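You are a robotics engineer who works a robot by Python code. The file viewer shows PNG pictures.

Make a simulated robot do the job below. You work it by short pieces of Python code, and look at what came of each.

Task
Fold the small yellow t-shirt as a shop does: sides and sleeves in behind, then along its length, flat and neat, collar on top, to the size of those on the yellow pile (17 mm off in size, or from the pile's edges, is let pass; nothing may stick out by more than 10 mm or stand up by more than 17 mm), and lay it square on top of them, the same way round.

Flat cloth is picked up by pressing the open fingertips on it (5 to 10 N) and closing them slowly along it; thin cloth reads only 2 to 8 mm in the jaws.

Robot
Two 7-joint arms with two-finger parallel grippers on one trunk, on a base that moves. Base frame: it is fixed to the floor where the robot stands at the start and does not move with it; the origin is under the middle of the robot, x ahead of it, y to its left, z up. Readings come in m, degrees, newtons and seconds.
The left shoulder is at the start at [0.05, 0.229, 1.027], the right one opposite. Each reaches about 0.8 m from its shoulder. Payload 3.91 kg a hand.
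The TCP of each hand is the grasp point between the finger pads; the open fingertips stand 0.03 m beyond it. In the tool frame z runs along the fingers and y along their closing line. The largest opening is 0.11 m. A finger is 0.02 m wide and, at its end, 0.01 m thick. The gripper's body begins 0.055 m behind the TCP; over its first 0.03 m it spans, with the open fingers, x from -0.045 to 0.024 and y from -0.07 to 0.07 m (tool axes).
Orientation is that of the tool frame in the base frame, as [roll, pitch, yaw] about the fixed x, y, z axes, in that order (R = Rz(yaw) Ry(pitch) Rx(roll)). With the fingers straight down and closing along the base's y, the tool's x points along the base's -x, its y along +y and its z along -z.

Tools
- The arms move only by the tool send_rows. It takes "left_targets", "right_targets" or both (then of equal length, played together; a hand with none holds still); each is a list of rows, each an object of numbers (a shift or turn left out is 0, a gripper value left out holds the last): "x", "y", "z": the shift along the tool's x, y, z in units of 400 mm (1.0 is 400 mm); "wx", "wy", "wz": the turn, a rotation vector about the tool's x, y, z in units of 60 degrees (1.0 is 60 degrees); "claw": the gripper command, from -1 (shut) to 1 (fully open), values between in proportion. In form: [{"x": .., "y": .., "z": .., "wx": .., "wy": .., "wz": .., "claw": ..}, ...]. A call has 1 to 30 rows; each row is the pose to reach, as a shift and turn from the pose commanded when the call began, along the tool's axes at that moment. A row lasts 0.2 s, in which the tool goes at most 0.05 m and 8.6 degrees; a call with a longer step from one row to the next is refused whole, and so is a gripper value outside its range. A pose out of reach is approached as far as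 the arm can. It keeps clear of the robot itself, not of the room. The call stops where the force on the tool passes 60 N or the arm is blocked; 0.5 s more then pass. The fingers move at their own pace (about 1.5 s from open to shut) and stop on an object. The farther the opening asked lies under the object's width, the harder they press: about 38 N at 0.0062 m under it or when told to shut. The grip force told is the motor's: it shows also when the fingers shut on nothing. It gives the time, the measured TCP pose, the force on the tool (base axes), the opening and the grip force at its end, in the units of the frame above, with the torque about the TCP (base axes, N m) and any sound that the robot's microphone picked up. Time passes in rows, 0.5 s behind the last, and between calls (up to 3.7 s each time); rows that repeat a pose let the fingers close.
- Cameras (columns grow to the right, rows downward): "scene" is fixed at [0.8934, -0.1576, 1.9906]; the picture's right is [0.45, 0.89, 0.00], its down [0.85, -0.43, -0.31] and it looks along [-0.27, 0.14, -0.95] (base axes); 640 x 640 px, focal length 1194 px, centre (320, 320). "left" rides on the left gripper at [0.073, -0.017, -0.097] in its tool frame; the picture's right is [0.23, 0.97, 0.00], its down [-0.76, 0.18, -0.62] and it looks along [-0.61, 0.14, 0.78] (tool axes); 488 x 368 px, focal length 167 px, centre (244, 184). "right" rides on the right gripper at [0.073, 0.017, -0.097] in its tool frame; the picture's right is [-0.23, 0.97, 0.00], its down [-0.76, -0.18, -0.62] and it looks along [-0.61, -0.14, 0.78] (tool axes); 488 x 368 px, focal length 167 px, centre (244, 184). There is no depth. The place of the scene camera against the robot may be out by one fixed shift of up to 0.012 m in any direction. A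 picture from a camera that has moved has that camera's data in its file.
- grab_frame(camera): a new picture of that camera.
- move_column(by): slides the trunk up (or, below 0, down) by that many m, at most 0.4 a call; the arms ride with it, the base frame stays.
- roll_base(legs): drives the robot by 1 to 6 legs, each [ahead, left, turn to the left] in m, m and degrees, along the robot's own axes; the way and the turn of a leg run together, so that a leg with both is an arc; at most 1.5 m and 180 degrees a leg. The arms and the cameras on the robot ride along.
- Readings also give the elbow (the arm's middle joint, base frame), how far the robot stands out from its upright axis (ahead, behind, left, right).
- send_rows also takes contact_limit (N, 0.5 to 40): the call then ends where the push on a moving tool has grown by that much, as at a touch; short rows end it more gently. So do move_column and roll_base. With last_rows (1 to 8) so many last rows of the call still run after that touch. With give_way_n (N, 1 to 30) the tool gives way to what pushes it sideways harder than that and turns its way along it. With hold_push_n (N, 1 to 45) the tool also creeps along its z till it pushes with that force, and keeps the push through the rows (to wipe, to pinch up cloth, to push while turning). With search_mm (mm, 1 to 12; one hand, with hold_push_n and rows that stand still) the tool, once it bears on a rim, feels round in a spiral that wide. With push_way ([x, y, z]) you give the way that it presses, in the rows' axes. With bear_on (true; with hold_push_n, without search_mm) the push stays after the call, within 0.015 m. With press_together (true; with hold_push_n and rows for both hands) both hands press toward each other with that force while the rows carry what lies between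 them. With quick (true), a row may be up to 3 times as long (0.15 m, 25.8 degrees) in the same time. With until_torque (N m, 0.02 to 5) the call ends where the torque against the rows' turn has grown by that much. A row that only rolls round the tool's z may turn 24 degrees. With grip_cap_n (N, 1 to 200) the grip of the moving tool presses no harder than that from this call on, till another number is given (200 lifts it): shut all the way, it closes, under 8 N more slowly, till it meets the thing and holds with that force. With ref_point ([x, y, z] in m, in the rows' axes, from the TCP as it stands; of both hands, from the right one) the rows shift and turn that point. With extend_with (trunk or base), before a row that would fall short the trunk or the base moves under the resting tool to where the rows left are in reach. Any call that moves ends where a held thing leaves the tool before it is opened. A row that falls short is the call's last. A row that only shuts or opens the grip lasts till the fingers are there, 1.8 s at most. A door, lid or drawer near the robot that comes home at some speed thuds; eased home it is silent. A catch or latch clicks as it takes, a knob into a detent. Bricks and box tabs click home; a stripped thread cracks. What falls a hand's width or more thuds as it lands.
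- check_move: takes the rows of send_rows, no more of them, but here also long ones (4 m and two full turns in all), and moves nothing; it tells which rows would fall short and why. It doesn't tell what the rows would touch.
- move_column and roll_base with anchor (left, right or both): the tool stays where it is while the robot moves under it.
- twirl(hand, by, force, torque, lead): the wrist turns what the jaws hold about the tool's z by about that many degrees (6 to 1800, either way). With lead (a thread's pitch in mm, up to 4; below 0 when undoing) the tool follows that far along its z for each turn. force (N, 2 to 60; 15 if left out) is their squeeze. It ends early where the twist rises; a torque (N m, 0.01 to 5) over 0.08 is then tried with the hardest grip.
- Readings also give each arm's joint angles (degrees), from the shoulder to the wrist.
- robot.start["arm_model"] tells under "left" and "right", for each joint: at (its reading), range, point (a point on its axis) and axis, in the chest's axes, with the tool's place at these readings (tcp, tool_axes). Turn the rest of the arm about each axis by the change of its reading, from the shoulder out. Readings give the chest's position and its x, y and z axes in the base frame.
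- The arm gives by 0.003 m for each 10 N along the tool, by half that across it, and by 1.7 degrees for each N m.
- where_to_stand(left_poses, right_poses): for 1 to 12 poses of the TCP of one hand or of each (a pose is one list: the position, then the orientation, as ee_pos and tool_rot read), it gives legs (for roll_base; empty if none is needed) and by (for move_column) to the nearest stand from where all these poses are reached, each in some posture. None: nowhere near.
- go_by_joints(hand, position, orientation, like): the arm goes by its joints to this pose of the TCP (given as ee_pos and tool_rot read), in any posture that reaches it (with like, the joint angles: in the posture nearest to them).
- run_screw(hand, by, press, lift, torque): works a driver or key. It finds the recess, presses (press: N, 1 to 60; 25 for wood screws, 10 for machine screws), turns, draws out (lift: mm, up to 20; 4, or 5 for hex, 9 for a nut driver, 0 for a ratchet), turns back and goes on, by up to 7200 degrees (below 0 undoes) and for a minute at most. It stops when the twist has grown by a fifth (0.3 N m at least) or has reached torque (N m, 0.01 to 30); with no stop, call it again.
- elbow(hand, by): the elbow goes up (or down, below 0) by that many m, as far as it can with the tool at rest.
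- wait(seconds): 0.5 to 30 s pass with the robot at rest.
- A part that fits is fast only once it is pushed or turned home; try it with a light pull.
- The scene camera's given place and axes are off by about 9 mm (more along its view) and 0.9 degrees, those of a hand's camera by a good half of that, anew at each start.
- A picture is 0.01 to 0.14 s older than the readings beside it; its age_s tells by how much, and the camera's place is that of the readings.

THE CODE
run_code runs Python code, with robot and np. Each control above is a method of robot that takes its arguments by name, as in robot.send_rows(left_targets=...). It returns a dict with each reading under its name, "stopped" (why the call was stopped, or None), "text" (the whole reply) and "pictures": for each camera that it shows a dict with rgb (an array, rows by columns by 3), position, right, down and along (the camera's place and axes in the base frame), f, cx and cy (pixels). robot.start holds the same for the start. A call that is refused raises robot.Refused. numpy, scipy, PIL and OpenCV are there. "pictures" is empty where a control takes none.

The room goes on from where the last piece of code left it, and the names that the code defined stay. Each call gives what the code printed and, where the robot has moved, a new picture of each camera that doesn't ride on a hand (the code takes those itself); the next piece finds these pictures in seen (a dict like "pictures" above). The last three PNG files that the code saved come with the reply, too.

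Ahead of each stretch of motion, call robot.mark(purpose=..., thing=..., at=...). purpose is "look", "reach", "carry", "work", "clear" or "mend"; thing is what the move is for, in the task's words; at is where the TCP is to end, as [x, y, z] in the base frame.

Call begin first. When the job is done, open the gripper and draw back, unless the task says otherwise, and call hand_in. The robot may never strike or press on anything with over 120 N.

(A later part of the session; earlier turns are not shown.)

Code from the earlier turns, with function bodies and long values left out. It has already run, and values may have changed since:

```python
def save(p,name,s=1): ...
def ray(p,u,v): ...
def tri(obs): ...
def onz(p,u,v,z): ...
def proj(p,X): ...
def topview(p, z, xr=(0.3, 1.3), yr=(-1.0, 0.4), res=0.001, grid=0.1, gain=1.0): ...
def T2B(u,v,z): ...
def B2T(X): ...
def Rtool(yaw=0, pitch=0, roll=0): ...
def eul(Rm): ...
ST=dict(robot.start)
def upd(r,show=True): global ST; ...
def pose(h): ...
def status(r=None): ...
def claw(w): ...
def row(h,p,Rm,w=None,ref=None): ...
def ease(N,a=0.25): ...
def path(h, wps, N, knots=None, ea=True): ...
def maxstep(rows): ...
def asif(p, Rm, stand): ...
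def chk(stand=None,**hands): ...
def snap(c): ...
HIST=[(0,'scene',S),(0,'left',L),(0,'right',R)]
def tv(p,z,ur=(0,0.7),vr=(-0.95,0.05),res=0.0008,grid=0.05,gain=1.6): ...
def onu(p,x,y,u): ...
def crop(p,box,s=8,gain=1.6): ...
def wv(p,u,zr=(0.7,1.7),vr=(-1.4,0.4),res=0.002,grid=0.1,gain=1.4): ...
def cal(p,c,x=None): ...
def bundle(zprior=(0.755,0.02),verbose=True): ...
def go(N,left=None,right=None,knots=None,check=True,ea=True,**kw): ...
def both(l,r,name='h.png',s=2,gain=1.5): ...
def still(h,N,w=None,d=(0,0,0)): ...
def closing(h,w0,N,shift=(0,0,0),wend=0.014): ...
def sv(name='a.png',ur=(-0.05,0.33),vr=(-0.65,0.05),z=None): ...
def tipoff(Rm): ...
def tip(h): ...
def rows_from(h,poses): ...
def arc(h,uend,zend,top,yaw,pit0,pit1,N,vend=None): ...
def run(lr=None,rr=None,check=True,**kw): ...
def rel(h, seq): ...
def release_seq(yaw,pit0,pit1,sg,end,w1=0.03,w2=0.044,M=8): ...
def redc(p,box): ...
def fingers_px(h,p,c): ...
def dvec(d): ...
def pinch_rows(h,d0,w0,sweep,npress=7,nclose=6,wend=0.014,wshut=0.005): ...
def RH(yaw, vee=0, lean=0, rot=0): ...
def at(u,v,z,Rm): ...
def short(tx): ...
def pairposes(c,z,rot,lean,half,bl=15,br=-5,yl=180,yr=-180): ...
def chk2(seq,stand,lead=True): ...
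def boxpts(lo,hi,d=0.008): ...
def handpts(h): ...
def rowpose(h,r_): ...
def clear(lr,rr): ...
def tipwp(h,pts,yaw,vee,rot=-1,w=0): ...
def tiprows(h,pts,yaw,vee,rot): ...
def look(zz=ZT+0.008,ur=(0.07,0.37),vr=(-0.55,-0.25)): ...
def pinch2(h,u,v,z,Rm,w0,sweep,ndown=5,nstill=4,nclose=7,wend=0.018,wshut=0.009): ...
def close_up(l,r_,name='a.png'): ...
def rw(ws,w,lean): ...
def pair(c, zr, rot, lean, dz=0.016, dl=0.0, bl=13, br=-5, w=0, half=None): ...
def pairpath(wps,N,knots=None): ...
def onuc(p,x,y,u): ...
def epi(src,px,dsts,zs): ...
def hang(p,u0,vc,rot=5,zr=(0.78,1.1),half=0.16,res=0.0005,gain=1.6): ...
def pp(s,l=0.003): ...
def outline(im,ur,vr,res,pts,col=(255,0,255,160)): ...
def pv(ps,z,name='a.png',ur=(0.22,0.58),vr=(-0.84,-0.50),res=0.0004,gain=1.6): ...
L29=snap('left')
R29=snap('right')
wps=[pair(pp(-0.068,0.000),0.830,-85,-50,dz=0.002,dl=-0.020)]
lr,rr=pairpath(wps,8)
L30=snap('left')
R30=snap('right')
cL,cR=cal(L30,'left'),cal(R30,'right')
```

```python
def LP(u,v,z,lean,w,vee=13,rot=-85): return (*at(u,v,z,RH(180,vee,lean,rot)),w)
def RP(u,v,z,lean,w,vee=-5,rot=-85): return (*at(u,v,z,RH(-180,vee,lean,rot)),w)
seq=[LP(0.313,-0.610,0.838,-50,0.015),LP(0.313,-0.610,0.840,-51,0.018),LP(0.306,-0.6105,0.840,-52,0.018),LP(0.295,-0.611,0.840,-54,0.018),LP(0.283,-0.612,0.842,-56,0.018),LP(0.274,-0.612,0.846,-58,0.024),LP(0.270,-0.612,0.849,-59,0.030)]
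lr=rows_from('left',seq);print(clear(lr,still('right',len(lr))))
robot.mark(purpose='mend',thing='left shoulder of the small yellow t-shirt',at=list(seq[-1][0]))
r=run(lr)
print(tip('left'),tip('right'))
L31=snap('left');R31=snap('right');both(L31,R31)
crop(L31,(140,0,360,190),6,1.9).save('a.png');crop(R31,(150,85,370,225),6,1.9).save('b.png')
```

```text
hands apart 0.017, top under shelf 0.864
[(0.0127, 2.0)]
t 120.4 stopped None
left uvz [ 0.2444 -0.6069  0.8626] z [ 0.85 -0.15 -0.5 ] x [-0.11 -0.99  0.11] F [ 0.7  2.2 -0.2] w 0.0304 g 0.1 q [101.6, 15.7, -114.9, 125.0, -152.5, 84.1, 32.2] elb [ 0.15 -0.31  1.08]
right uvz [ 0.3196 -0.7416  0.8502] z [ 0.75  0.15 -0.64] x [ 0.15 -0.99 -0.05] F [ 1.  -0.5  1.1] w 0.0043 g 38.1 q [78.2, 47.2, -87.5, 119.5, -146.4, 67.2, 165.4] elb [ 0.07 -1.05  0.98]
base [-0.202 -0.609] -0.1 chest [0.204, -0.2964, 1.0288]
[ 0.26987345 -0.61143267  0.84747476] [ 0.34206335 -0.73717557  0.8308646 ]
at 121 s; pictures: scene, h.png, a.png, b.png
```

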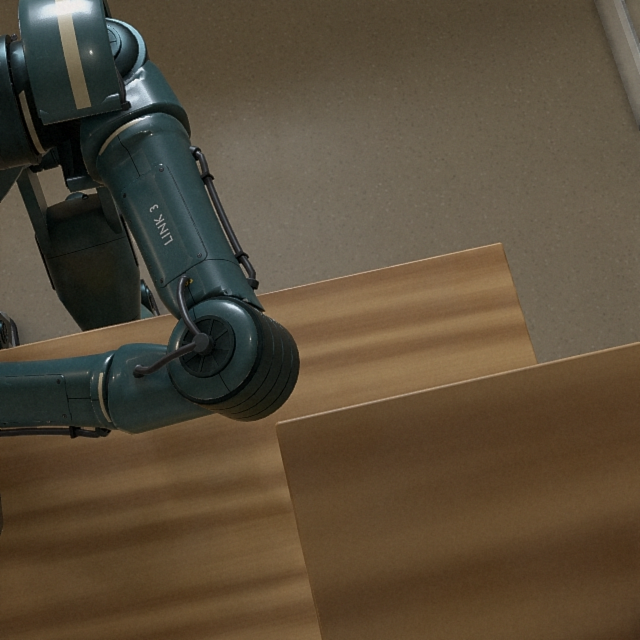

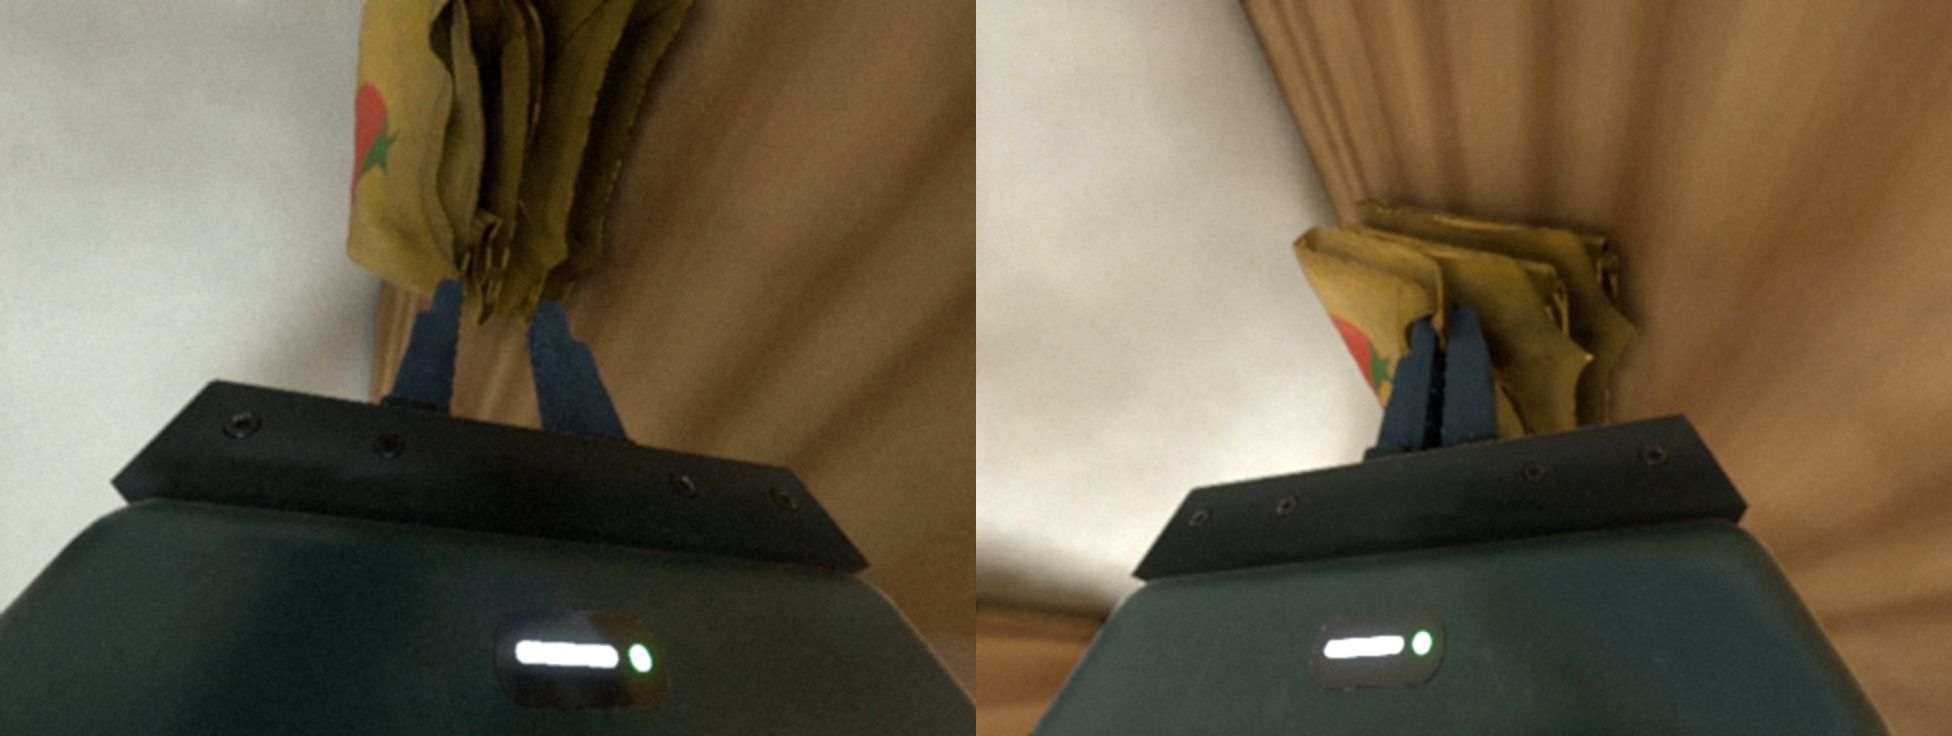

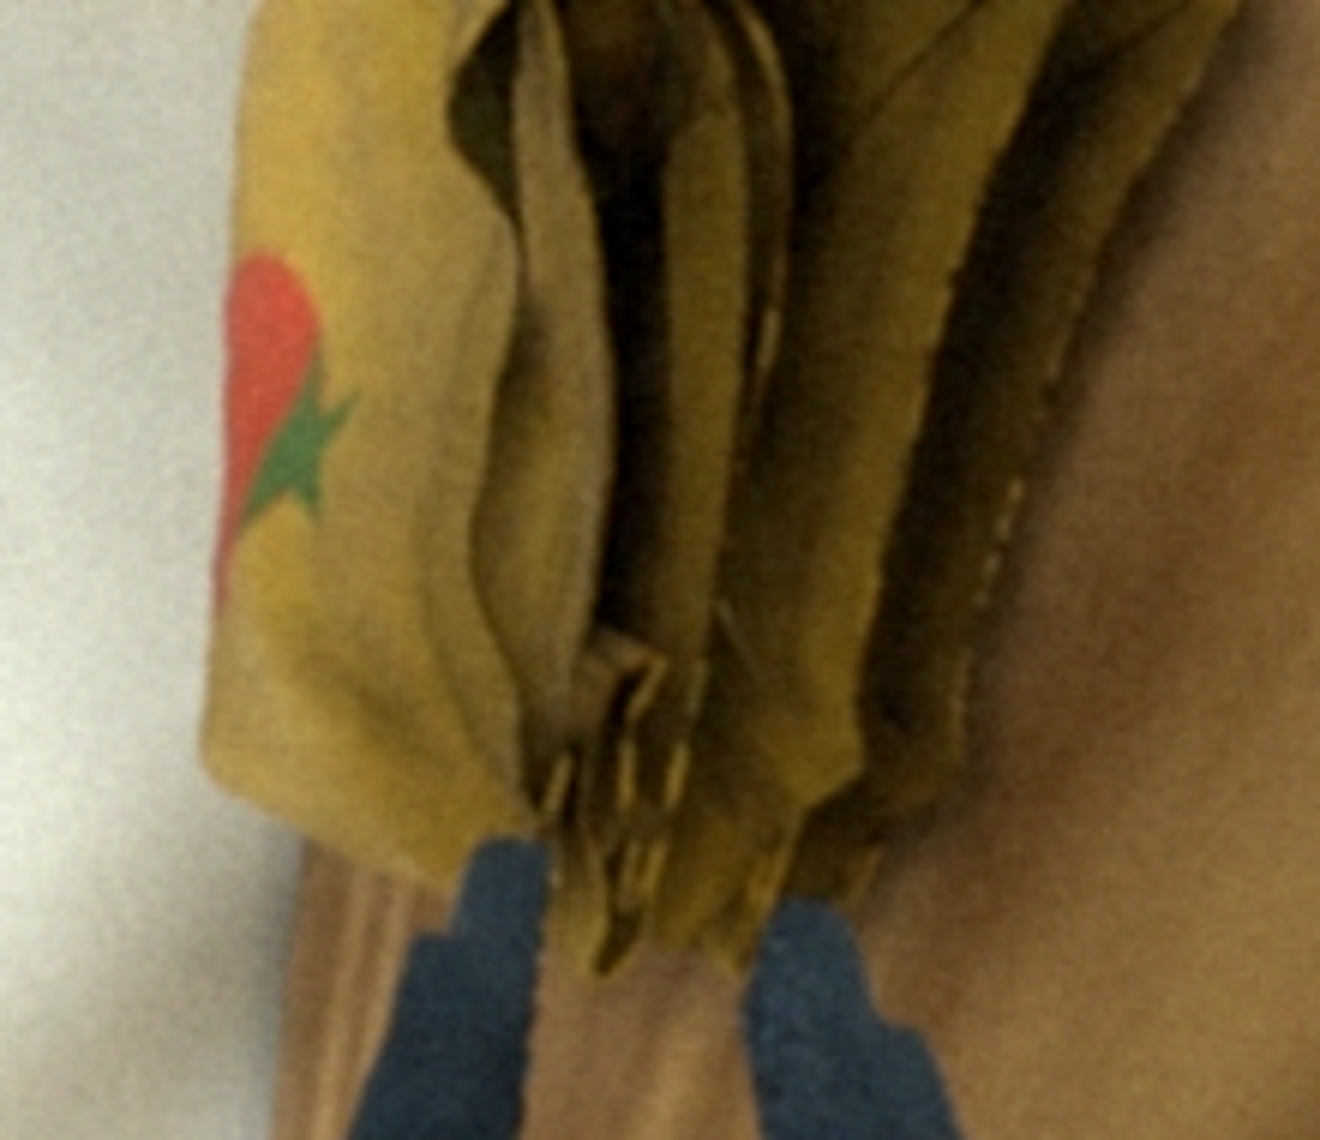

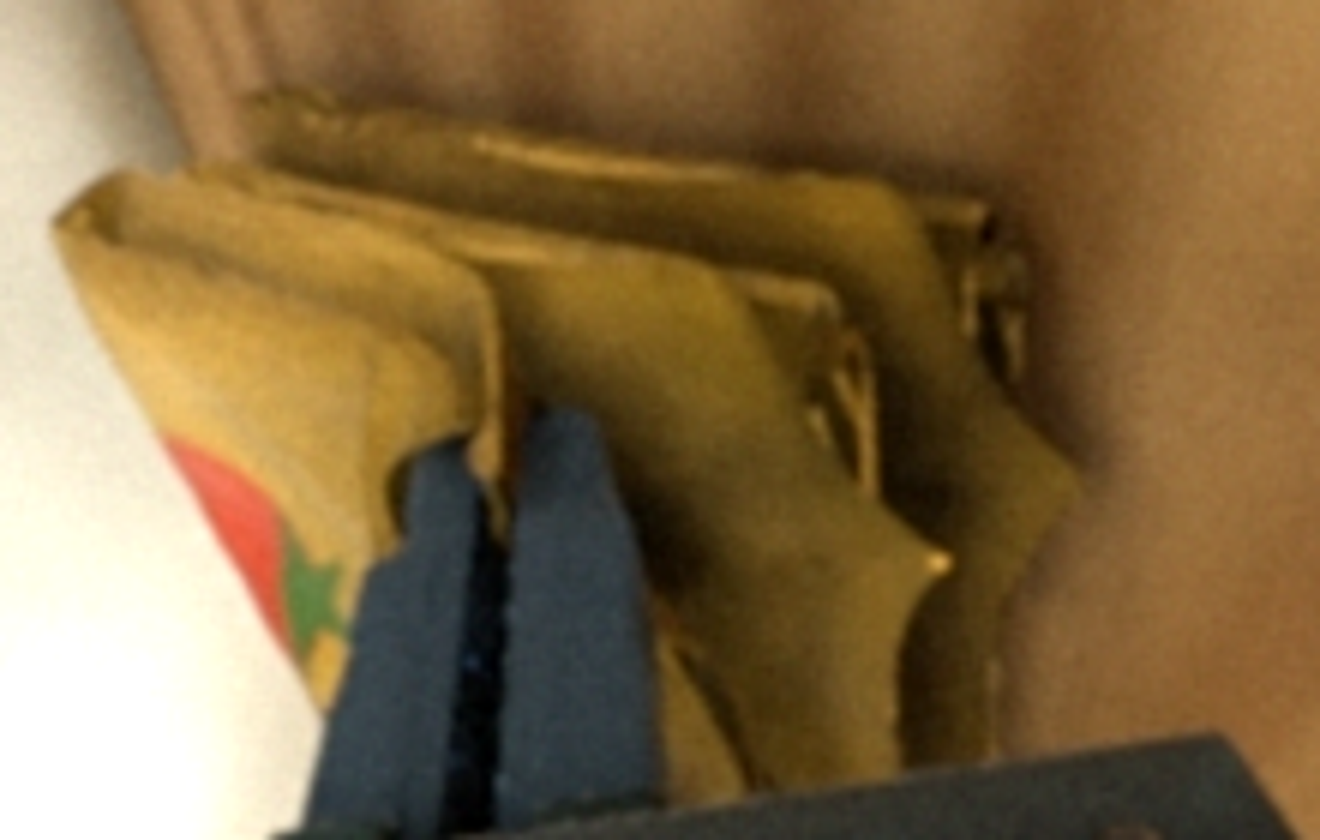

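```python
wp=[LP(0.283,-0.612,0.875,-35,0.030,vee=10),LP(0.315,-0.615,0.895,0,0.030,vee=5)]
lr=path('left',wp,11,[0.42,1]);print(clear(lr,still('right',len(lr))))
robot.mark(purpose='mend',thing='left shoulder of the small yellow t-shirt',at=list(wp[-1][0]))
r=run(lr)
print(tip('left'),tip('right'))
L32=snap('left');R32=snap('right');both(L32,R32)
crop(L32,(90,0,360,220),5,1.8).save('b.png')
pv([cal(L32,'left')],0.835,ur=(0.24,0.54),vr=(-0.78,-0.52),res=0.00025,gain=1.8);print(B2T(cal(L32,'left')['position']))
```

```text
hands apart 0.018, top under shelf 1.172
[(0.0116, 6.73)]
t 123.2 stopped None
left uvz [ 0.3139 -0.6129  0.9252] z [ 0.   -0.09 -1.  ] x [ 0.09 -0.99  0.09] F [-0.   0.1  0.3] w 0.0304 g 0.0 q [102.7, 9.7, -93.7, 70.3, -75.5, 88.4, -24.5] elb [ 0.15 -0.34  1.1 ]
right uvz [ 0.3195 -0.7415  0.8503] z [ 0.75  0.15 -0.64] x [ 0.15 -0.99 -0.05] F [ 1.  -0.4  1. ] w 0.0043 g 38.0 q [78.1, 47.2, -87.5, 119.5, -146.5, 67.1, 165.4] elb [ 0.07 -1.05  0.98]
base [-0.202 -0.609] -0.1 chest [0.2039, -0.2964, 1.0292]
[ 0.31398849 -0.61555038  0.89531434] [ 0.34203932 -0.7370785   0.8309646 ]
[ 0.34378945 -0.66942809  1.02752444]
at 123 s; pictures: scene, h.png, b.png, a.png
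```

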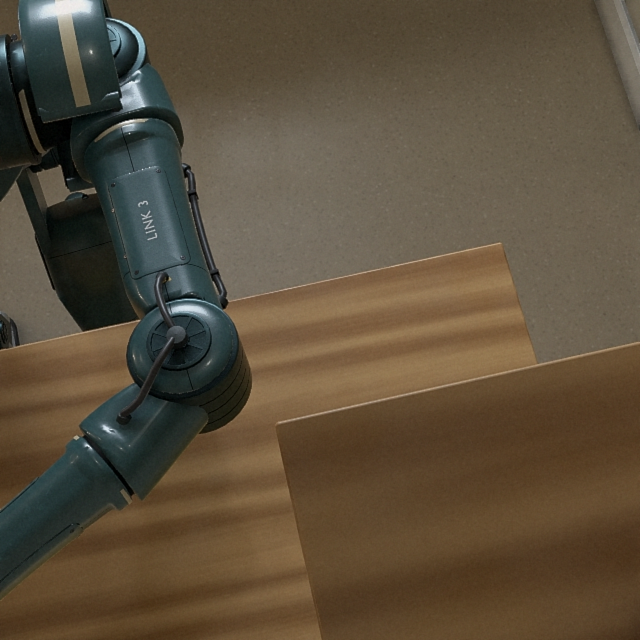

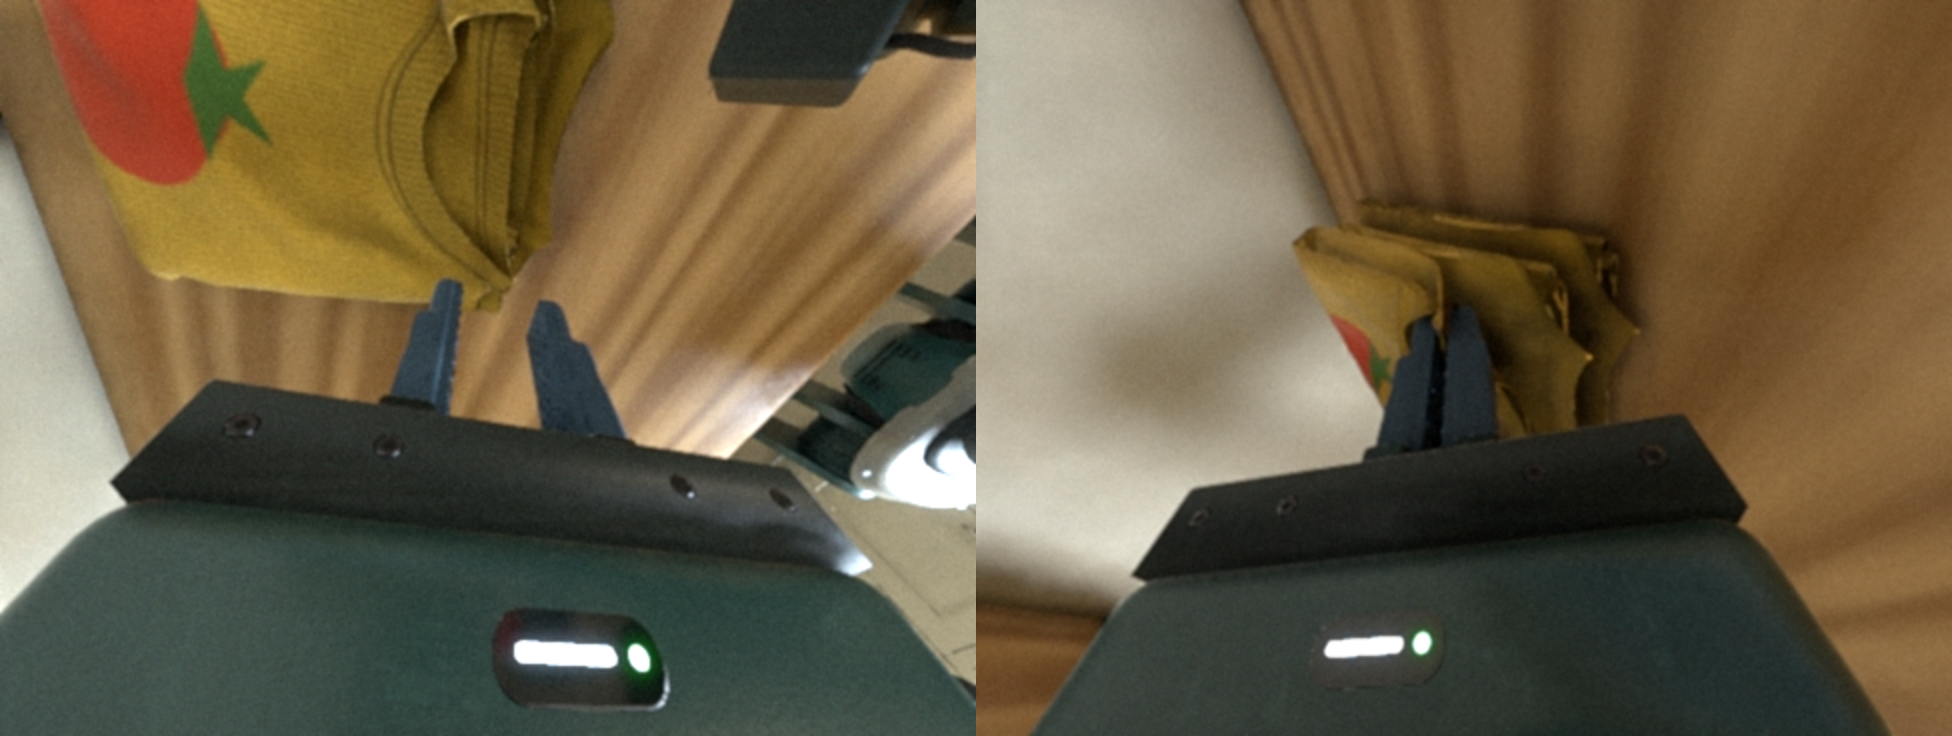

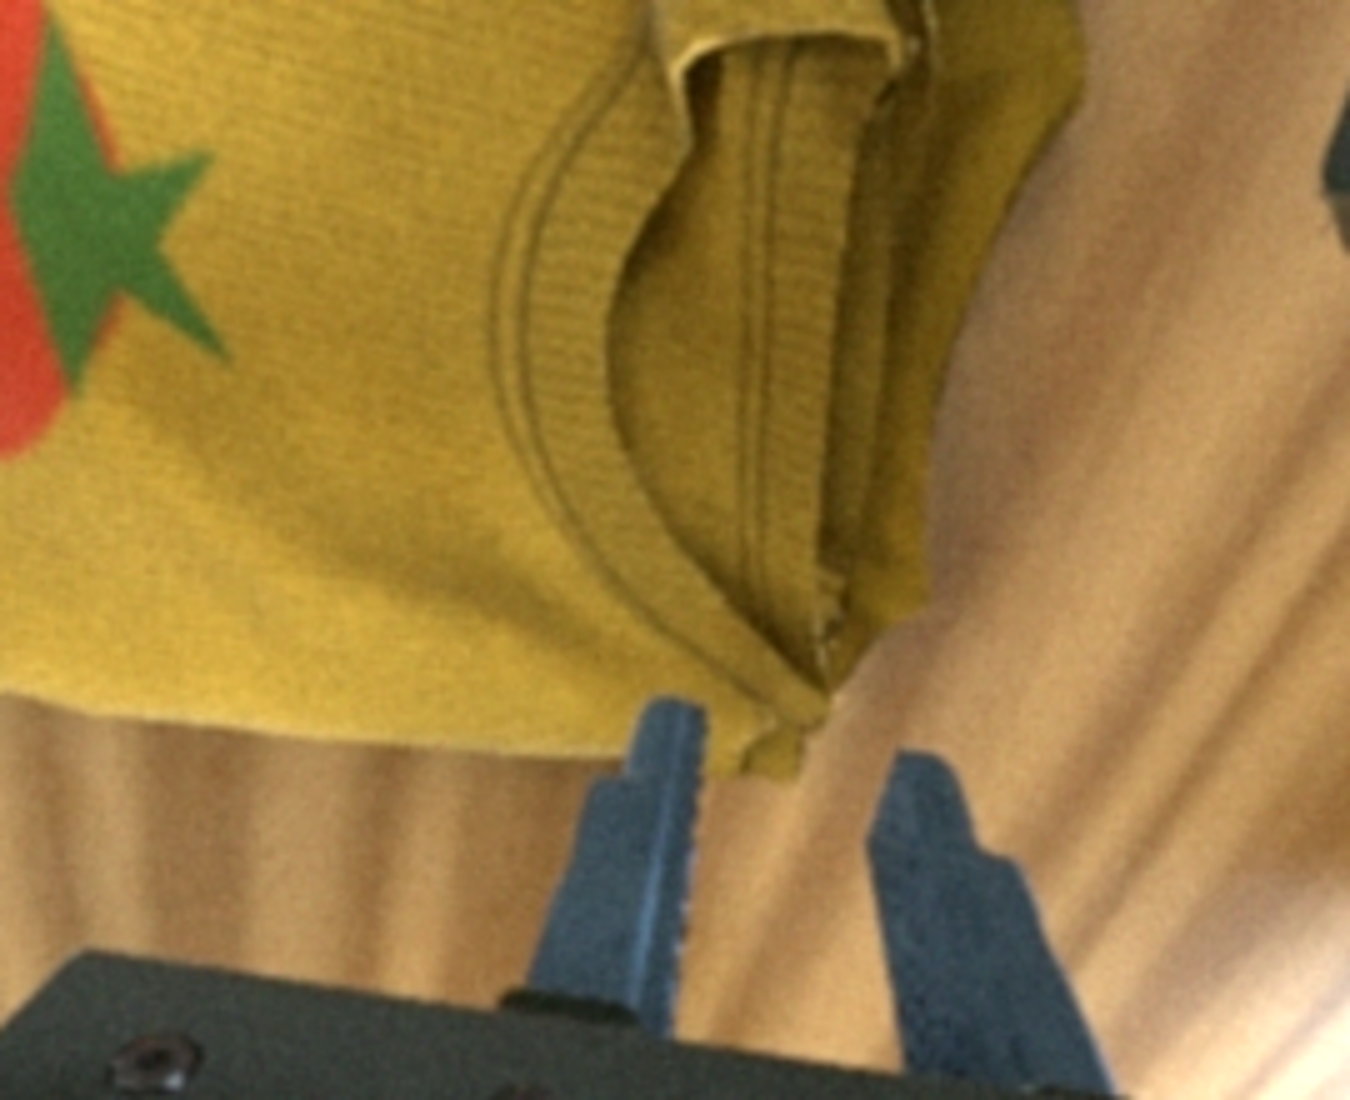

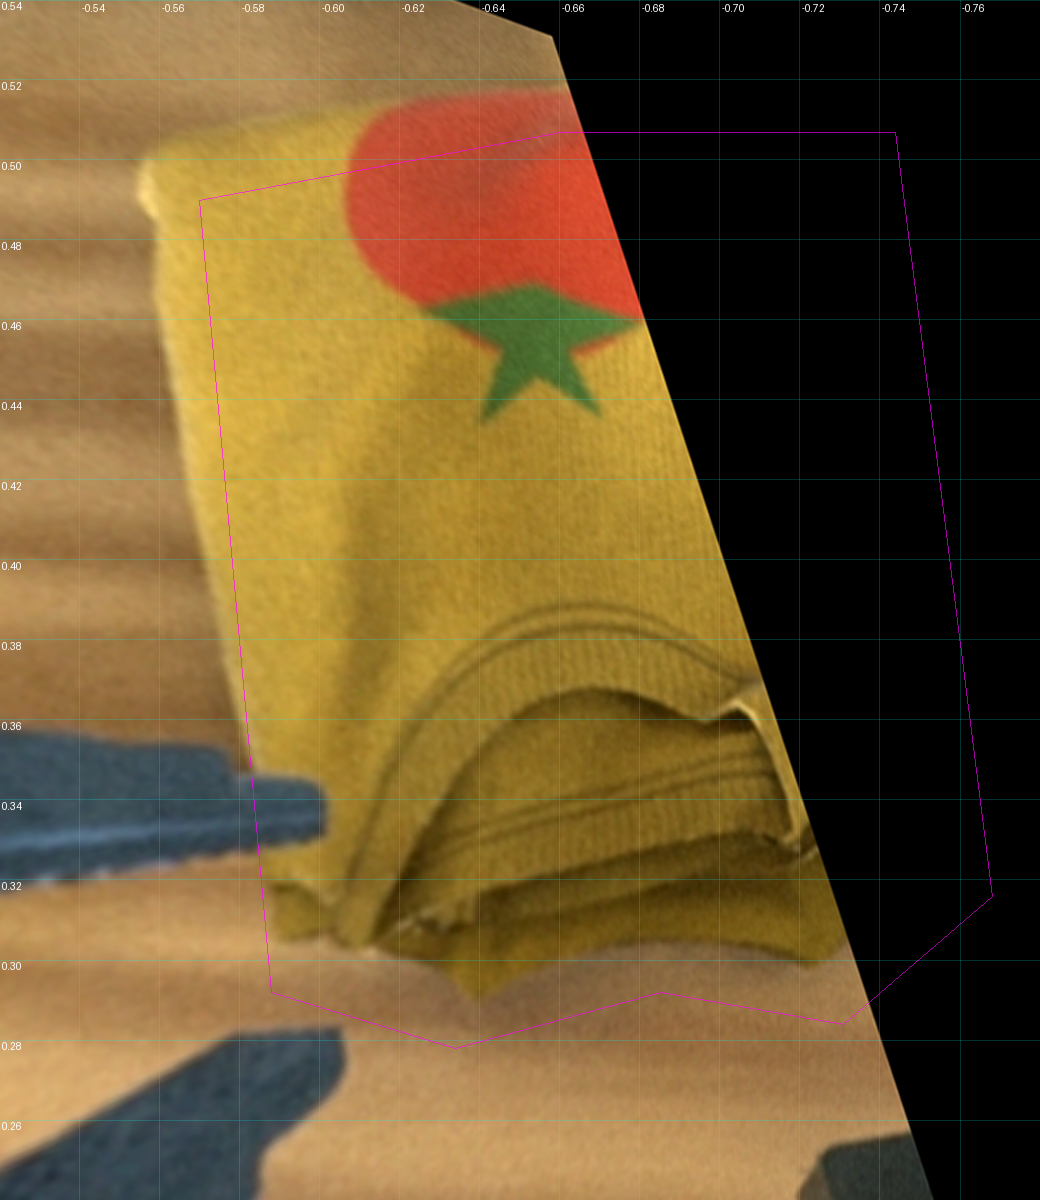

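```python
a_,b_,c_=cal(L31,'left'),cal(L32,'left'),cal(R32,'right')
for nm,ob in dict(farL=[(a_,140+207/6,775/6),(b_,152/2,275/2)],neckL=[(a_,140+550/6,815/6),(b_,90+830/5,700/5)],hemL=[(a_,140+600/6,975/6),(b_,90+797/5,778/5)],
  spike1=[(a_,140+357/6,392/6),(b_,90+213/5,153/5)],spike2=[(a_,140+315/6,520/6),(b_,90+232/5,362/5)],stemL=[(a_,140+240/6,530/6),(b_,90+75/5,398/5)],stemR=[(a_,140+320/6,345/6),(b_,90+50/5,10/5)],
  pileNeck=[(a_,140+860/6,770/6),(b_,90+925/5,605/5)],collarR=[(a_,140+450/6,110/6),(b_,90+678/5,85/5)],flap=[(a_,140+665/6,660/6),(b_,90+845/5,580/5)]).items():
    X,e=tri(ob);print(nm,B2T(X).round(3),e)
```

```text
farL [ 0.485 -0.566  0.854] [0.0004, 0.0004]
neckL [ 0.307 -0.616  0.849] [0.0004, 0.0004]
hemL [ 0.304 -0.589  0.832] [0.0002, 0.0002]
spike1 [ 0.433 -0.67   0.841] [0.0002, 0.0002]
spike2 [ 0.427 -0.643  0.85 ] [0.0003, 0.0003]
stemL [ 0.446 -0.633  0.861] [0.0022, 0.0022]
stemR [ 0.454 -0.679  0.843] [0.0013, 0.0013]
pileNeck [ 0.283 -0.635  0.808] [0.0011, 0.0011]
collarR [ 0.361 -0.702  0.859] [0.0034, 0.0034]
flap [ 0.309 -0.64   0.832] [0.0027, 0.0027]
at 123 s; pictures: none, as the robot has not moved
```

```python
import inspect
print(tip('left'),tip('right'))
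```

```text
[ 0.31398849 -0.61555038  0.89531434] [ 0.34203932 -0.7370785   0.8309646 ]
at 123 s; pictures: none, as the robot has not moved
```

```python
L33=cal(snap('left'),'left');R33=cal(snap('right'),'right');S33=snap('scene')
both(L33,R33,'h.png',s=2,gain=1.5)
pv([L33,R33],0.84,'a.png')
crop(S33,(0,0,640,640),1,1.3).save('s.png')
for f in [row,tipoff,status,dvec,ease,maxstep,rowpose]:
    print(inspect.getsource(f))
print({k:v for k,v in ST.items() if k!='text'})
```

```text
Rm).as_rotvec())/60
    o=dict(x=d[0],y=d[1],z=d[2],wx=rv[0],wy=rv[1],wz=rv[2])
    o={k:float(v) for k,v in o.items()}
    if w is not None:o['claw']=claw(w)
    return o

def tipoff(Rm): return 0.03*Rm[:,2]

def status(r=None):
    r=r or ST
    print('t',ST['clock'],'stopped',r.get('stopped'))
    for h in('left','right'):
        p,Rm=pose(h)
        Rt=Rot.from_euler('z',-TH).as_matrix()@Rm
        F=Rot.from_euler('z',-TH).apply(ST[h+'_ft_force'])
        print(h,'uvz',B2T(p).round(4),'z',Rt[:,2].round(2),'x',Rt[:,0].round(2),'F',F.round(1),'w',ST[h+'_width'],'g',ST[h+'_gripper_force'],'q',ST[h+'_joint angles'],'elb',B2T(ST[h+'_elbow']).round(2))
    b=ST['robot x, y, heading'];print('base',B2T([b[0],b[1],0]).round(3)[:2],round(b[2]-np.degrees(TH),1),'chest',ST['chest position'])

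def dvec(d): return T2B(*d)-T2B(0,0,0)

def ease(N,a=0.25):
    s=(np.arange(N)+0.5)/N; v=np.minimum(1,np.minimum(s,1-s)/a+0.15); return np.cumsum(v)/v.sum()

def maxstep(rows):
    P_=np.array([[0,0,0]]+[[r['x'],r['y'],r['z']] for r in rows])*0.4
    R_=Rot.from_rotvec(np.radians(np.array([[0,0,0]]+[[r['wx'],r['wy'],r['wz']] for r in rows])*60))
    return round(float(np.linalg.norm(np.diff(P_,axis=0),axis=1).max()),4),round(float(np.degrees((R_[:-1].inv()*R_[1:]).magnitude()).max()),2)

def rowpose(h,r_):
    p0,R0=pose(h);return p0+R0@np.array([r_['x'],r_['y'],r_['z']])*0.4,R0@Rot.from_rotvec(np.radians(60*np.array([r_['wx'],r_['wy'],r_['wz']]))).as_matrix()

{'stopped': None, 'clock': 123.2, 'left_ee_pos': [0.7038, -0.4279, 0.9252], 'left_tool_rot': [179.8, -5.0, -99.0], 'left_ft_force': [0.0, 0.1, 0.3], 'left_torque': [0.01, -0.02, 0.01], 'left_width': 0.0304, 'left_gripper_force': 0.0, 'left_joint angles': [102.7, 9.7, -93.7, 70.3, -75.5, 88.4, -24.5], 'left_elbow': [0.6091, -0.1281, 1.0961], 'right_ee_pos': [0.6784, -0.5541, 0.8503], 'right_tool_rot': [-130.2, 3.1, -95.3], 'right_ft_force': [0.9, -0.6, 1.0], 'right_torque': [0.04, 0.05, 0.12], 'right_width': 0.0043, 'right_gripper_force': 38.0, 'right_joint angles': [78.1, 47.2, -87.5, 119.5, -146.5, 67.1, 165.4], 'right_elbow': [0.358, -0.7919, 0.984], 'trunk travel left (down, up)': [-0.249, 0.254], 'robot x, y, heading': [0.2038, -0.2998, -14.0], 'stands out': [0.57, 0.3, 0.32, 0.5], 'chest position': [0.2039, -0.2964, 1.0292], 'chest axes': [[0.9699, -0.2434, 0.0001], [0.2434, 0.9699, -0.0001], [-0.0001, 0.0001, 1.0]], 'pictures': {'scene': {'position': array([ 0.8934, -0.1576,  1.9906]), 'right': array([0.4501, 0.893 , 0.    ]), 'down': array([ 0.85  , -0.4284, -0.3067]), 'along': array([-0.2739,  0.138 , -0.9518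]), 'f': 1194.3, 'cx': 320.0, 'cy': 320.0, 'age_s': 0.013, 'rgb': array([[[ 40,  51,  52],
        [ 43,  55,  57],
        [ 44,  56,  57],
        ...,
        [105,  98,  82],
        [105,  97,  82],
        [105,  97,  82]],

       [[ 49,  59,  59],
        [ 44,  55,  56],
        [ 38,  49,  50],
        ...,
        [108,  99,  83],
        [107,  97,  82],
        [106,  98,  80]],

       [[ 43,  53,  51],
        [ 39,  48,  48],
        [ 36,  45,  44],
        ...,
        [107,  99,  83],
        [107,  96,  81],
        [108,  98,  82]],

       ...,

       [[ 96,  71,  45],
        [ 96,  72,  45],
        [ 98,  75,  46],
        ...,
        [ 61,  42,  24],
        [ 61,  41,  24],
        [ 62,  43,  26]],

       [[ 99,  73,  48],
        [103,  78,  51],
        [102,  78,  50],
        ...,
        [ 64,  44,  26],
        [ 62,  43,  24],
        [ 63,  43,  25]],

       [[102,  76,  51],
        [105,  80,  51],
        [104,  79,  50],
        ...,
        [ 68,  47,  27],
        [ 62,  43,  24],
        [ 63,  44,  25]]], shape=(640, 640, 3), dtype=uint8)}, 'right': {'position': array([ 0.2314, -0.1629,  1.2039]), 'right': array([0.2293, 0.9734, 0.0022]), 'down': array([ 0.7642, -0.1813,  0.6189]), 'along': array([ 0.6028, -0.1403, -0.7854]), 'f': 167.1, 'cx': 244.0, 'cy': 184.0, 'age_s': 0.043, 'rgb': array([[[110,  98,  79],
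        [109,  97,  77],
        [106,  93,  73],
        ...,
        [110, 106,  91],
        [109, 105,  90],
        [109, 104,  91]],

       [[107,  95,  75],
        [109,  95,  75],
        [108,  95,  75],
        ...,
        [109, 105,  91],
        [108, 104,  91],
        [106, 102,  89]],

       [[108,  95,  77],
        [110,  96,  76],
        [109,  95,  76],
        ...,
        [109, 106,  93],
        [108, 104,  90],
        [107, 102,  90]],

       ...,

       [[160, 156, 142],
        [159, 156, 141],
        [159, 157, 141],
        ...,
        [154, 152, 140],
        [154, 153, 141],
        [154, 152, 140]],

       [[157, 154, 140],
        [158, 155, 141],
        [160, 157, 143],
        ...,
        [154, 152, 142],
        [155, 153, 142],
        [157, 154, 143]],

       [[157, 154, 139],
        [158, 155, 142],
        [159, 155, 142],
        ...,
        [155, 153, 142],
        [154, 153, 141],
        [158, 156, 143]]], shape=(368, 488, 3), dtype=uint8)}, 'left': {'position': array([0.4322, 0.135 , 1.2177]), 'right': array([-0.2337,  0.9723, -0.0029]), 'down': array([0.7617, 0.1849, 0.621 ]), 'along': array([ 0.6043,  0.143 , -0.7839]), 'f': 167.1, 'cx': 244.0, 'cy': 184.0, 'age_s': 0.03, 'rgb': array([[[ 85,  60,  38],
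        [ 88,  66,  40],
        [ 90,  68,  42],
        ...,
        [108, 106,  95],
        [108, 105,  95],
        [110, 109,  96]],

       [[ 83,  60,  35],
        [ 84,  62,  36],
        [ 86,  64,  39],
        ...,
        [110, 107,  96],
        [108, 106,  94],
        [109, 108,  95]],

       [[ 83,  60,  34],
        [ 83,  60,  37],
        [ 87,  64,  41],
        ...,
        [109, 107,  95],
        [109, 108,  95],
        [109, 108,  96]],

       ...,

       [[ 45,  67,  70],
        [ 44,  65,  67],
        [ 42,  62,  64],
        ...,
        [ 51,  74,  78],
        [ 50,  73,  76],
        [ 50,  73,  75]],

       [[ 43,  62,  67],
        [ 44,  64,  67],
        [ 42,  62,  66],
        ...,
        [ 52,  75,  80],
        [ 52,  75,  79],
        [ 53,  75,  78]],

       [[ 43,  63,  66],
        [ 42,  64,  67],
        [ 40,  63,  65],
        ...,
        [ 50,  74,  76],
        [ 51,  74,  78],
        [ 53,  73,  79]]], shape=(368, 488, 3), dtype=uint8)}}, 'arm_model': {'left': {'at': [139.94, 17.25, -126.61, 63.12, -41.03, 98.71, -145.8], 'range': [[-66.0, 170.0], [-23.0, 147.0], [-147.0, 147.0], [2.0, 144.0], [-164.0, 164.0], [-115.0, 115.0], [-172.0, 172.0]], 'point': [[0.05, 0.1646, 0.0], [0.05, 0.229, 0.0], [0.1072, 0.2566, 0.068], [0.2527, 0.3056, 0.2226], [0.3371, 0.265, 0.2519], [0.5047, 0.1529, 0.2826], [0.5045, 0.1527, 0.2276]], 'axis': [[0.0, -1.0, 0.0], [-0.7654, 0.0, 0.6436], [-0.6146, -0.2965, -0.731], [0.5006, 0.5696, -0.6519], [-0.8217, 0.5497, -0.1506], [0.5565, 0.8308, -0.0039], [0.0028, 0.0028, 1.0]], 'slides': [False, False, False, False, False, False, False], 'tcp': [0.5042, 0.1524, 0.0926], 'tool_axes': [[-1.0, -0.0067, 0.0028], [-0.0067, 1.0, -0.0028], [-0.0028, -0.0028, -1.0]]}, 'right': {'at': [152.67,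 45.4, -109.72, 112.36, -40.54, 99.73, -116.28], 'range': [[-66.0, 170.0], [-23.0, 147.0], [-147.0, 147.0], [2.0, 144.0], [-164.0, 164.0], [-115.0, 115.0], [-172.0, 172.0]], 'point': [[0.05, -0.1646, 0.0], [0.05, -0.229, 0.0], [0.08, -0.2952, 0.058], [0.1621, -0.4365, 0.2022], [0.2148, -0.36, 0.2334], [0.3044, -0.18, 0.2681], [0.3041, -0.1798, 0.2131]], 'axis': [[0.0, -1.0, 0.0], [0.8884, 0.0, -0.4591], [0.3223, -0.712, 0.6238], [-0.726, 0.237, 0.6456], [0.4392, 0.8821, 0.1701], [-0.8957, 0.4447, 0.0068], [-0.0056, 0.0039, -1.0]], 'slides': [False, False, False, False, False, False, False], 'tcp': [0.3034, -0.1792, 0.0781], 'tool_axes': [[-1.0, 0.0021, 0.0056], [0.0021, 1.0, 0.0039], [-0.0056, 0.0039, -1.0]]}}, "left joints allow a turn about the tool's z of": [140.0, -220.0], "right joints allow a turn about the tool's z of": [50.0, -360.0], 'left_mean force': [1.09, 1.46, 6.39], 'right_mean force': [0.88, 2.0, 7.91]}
at 123 s; pictures: h.png, a.png, s.png
```

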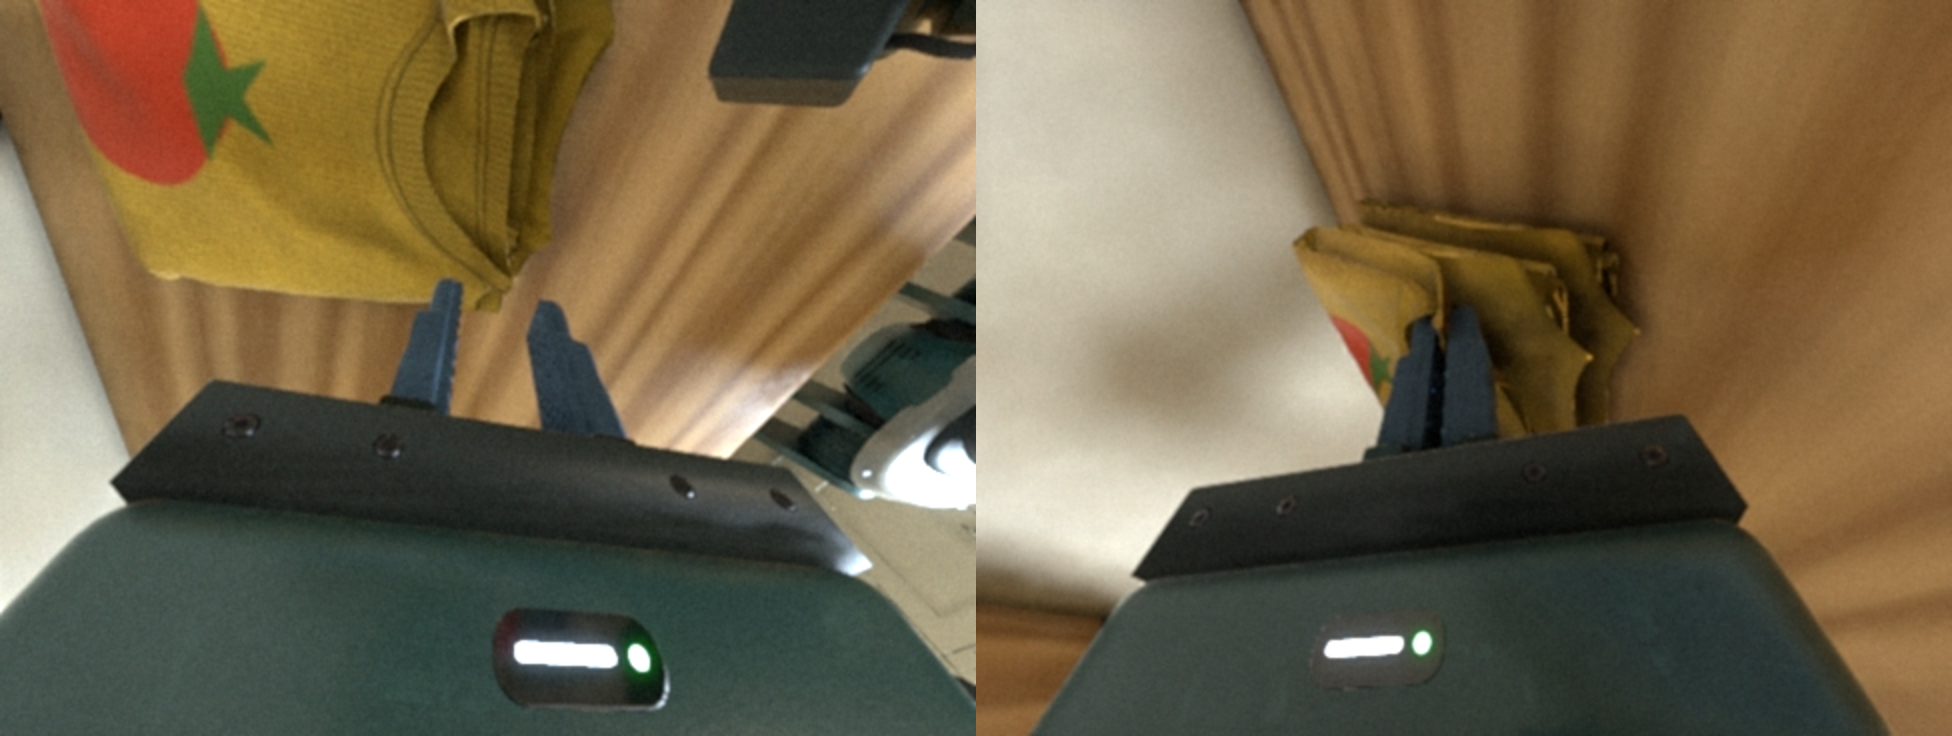

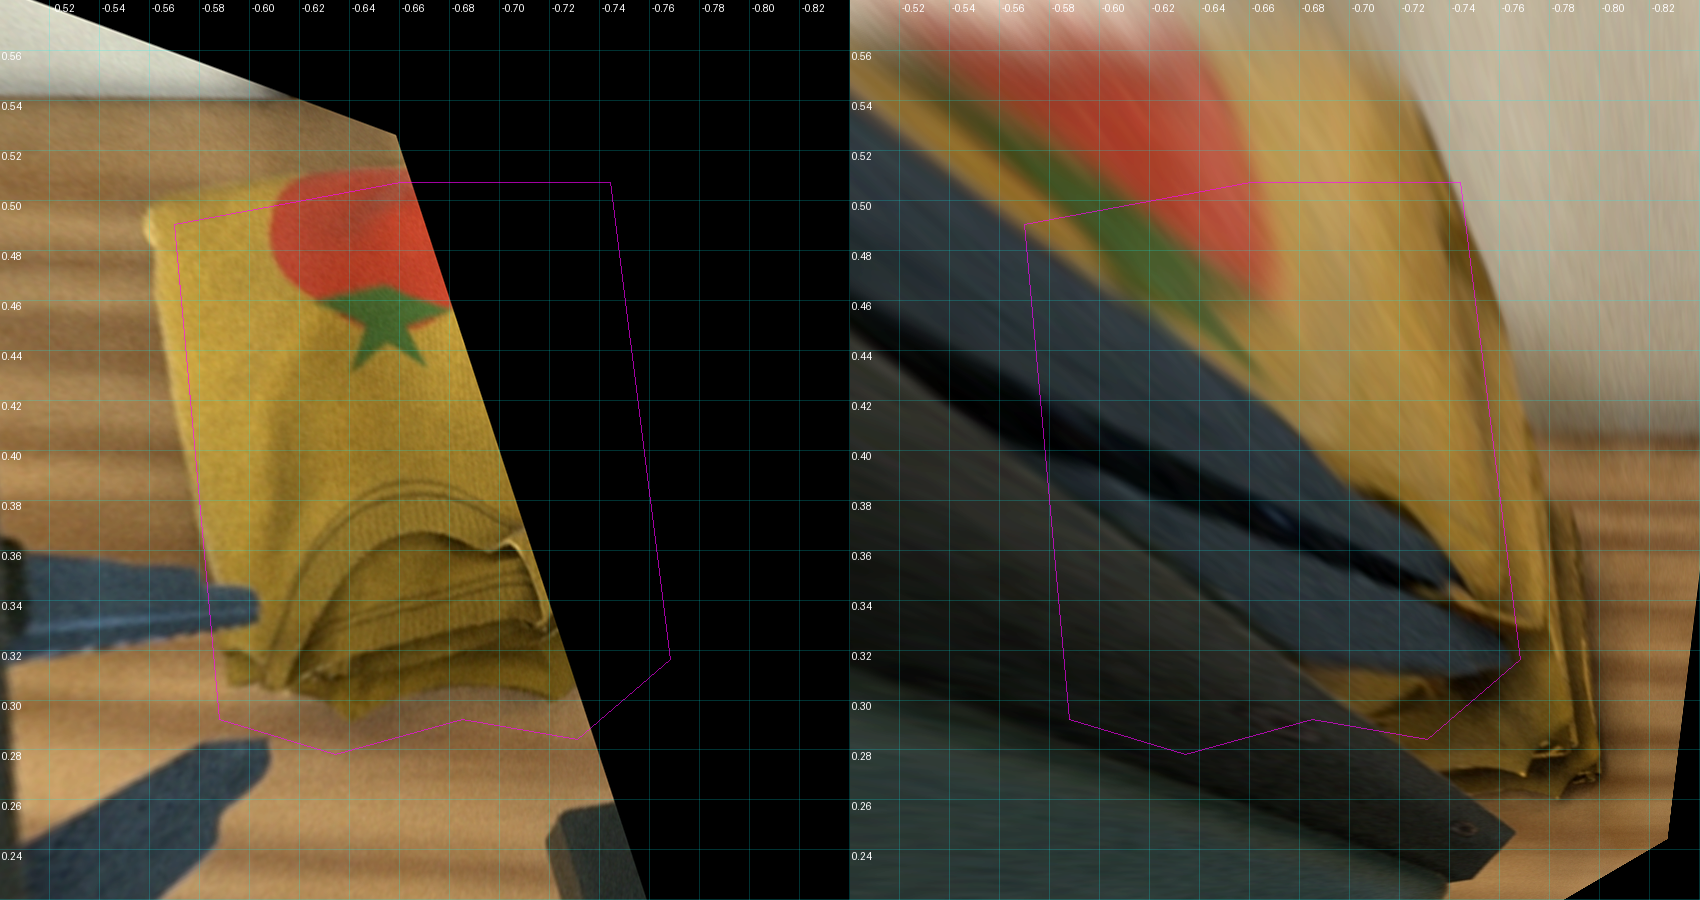

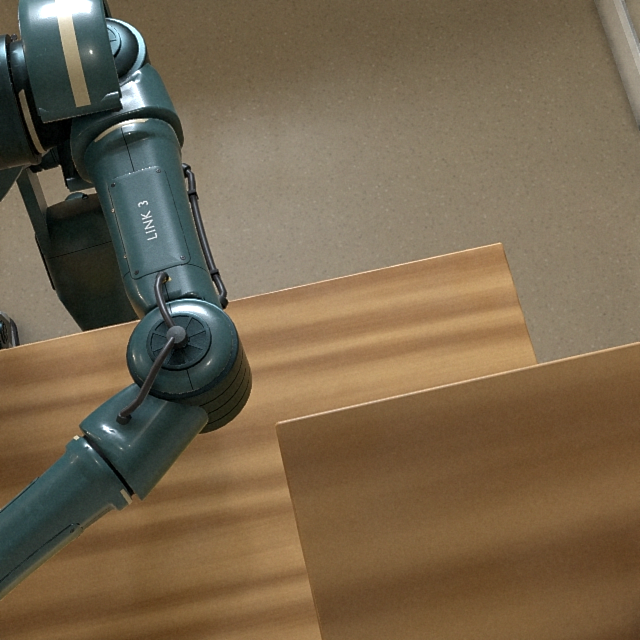

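```python
crop(L33,(180,0,330,170),7,1.8).save('a.png')
crop(R33,(140,85,350,225),7,2.0).save('b.png')
print(B2T(L33['position']),B2T(R33['position']))
print([(h[0],h[1]) for h in HIST[-20:]])
```

```text
[ 0.34378945 -0.66942809  1.02752444] [ 0.24107529 -0.83339417  0.89435264]
[(97.1, 'right'), (97.1, 'scene'), (102.7, 'left'), (102.7, 'right'), (102.7, 'scene'), (106.2, 'left'), (106.2, 'right'), (109.6, 'left'), (109.6, 'right'), (115.2, 'left'), (115.2, 'right'), (117.3, 'left'), (117.3, 'right'), (120.4, 'left'), (120.4, 'right'), (123.2, 'left'), (123.2, 'right'), (123.2, 'left'), (123.2, 'right'), (123.2, 'scene')]
at 123 s; pictures: a.png, b.png
```

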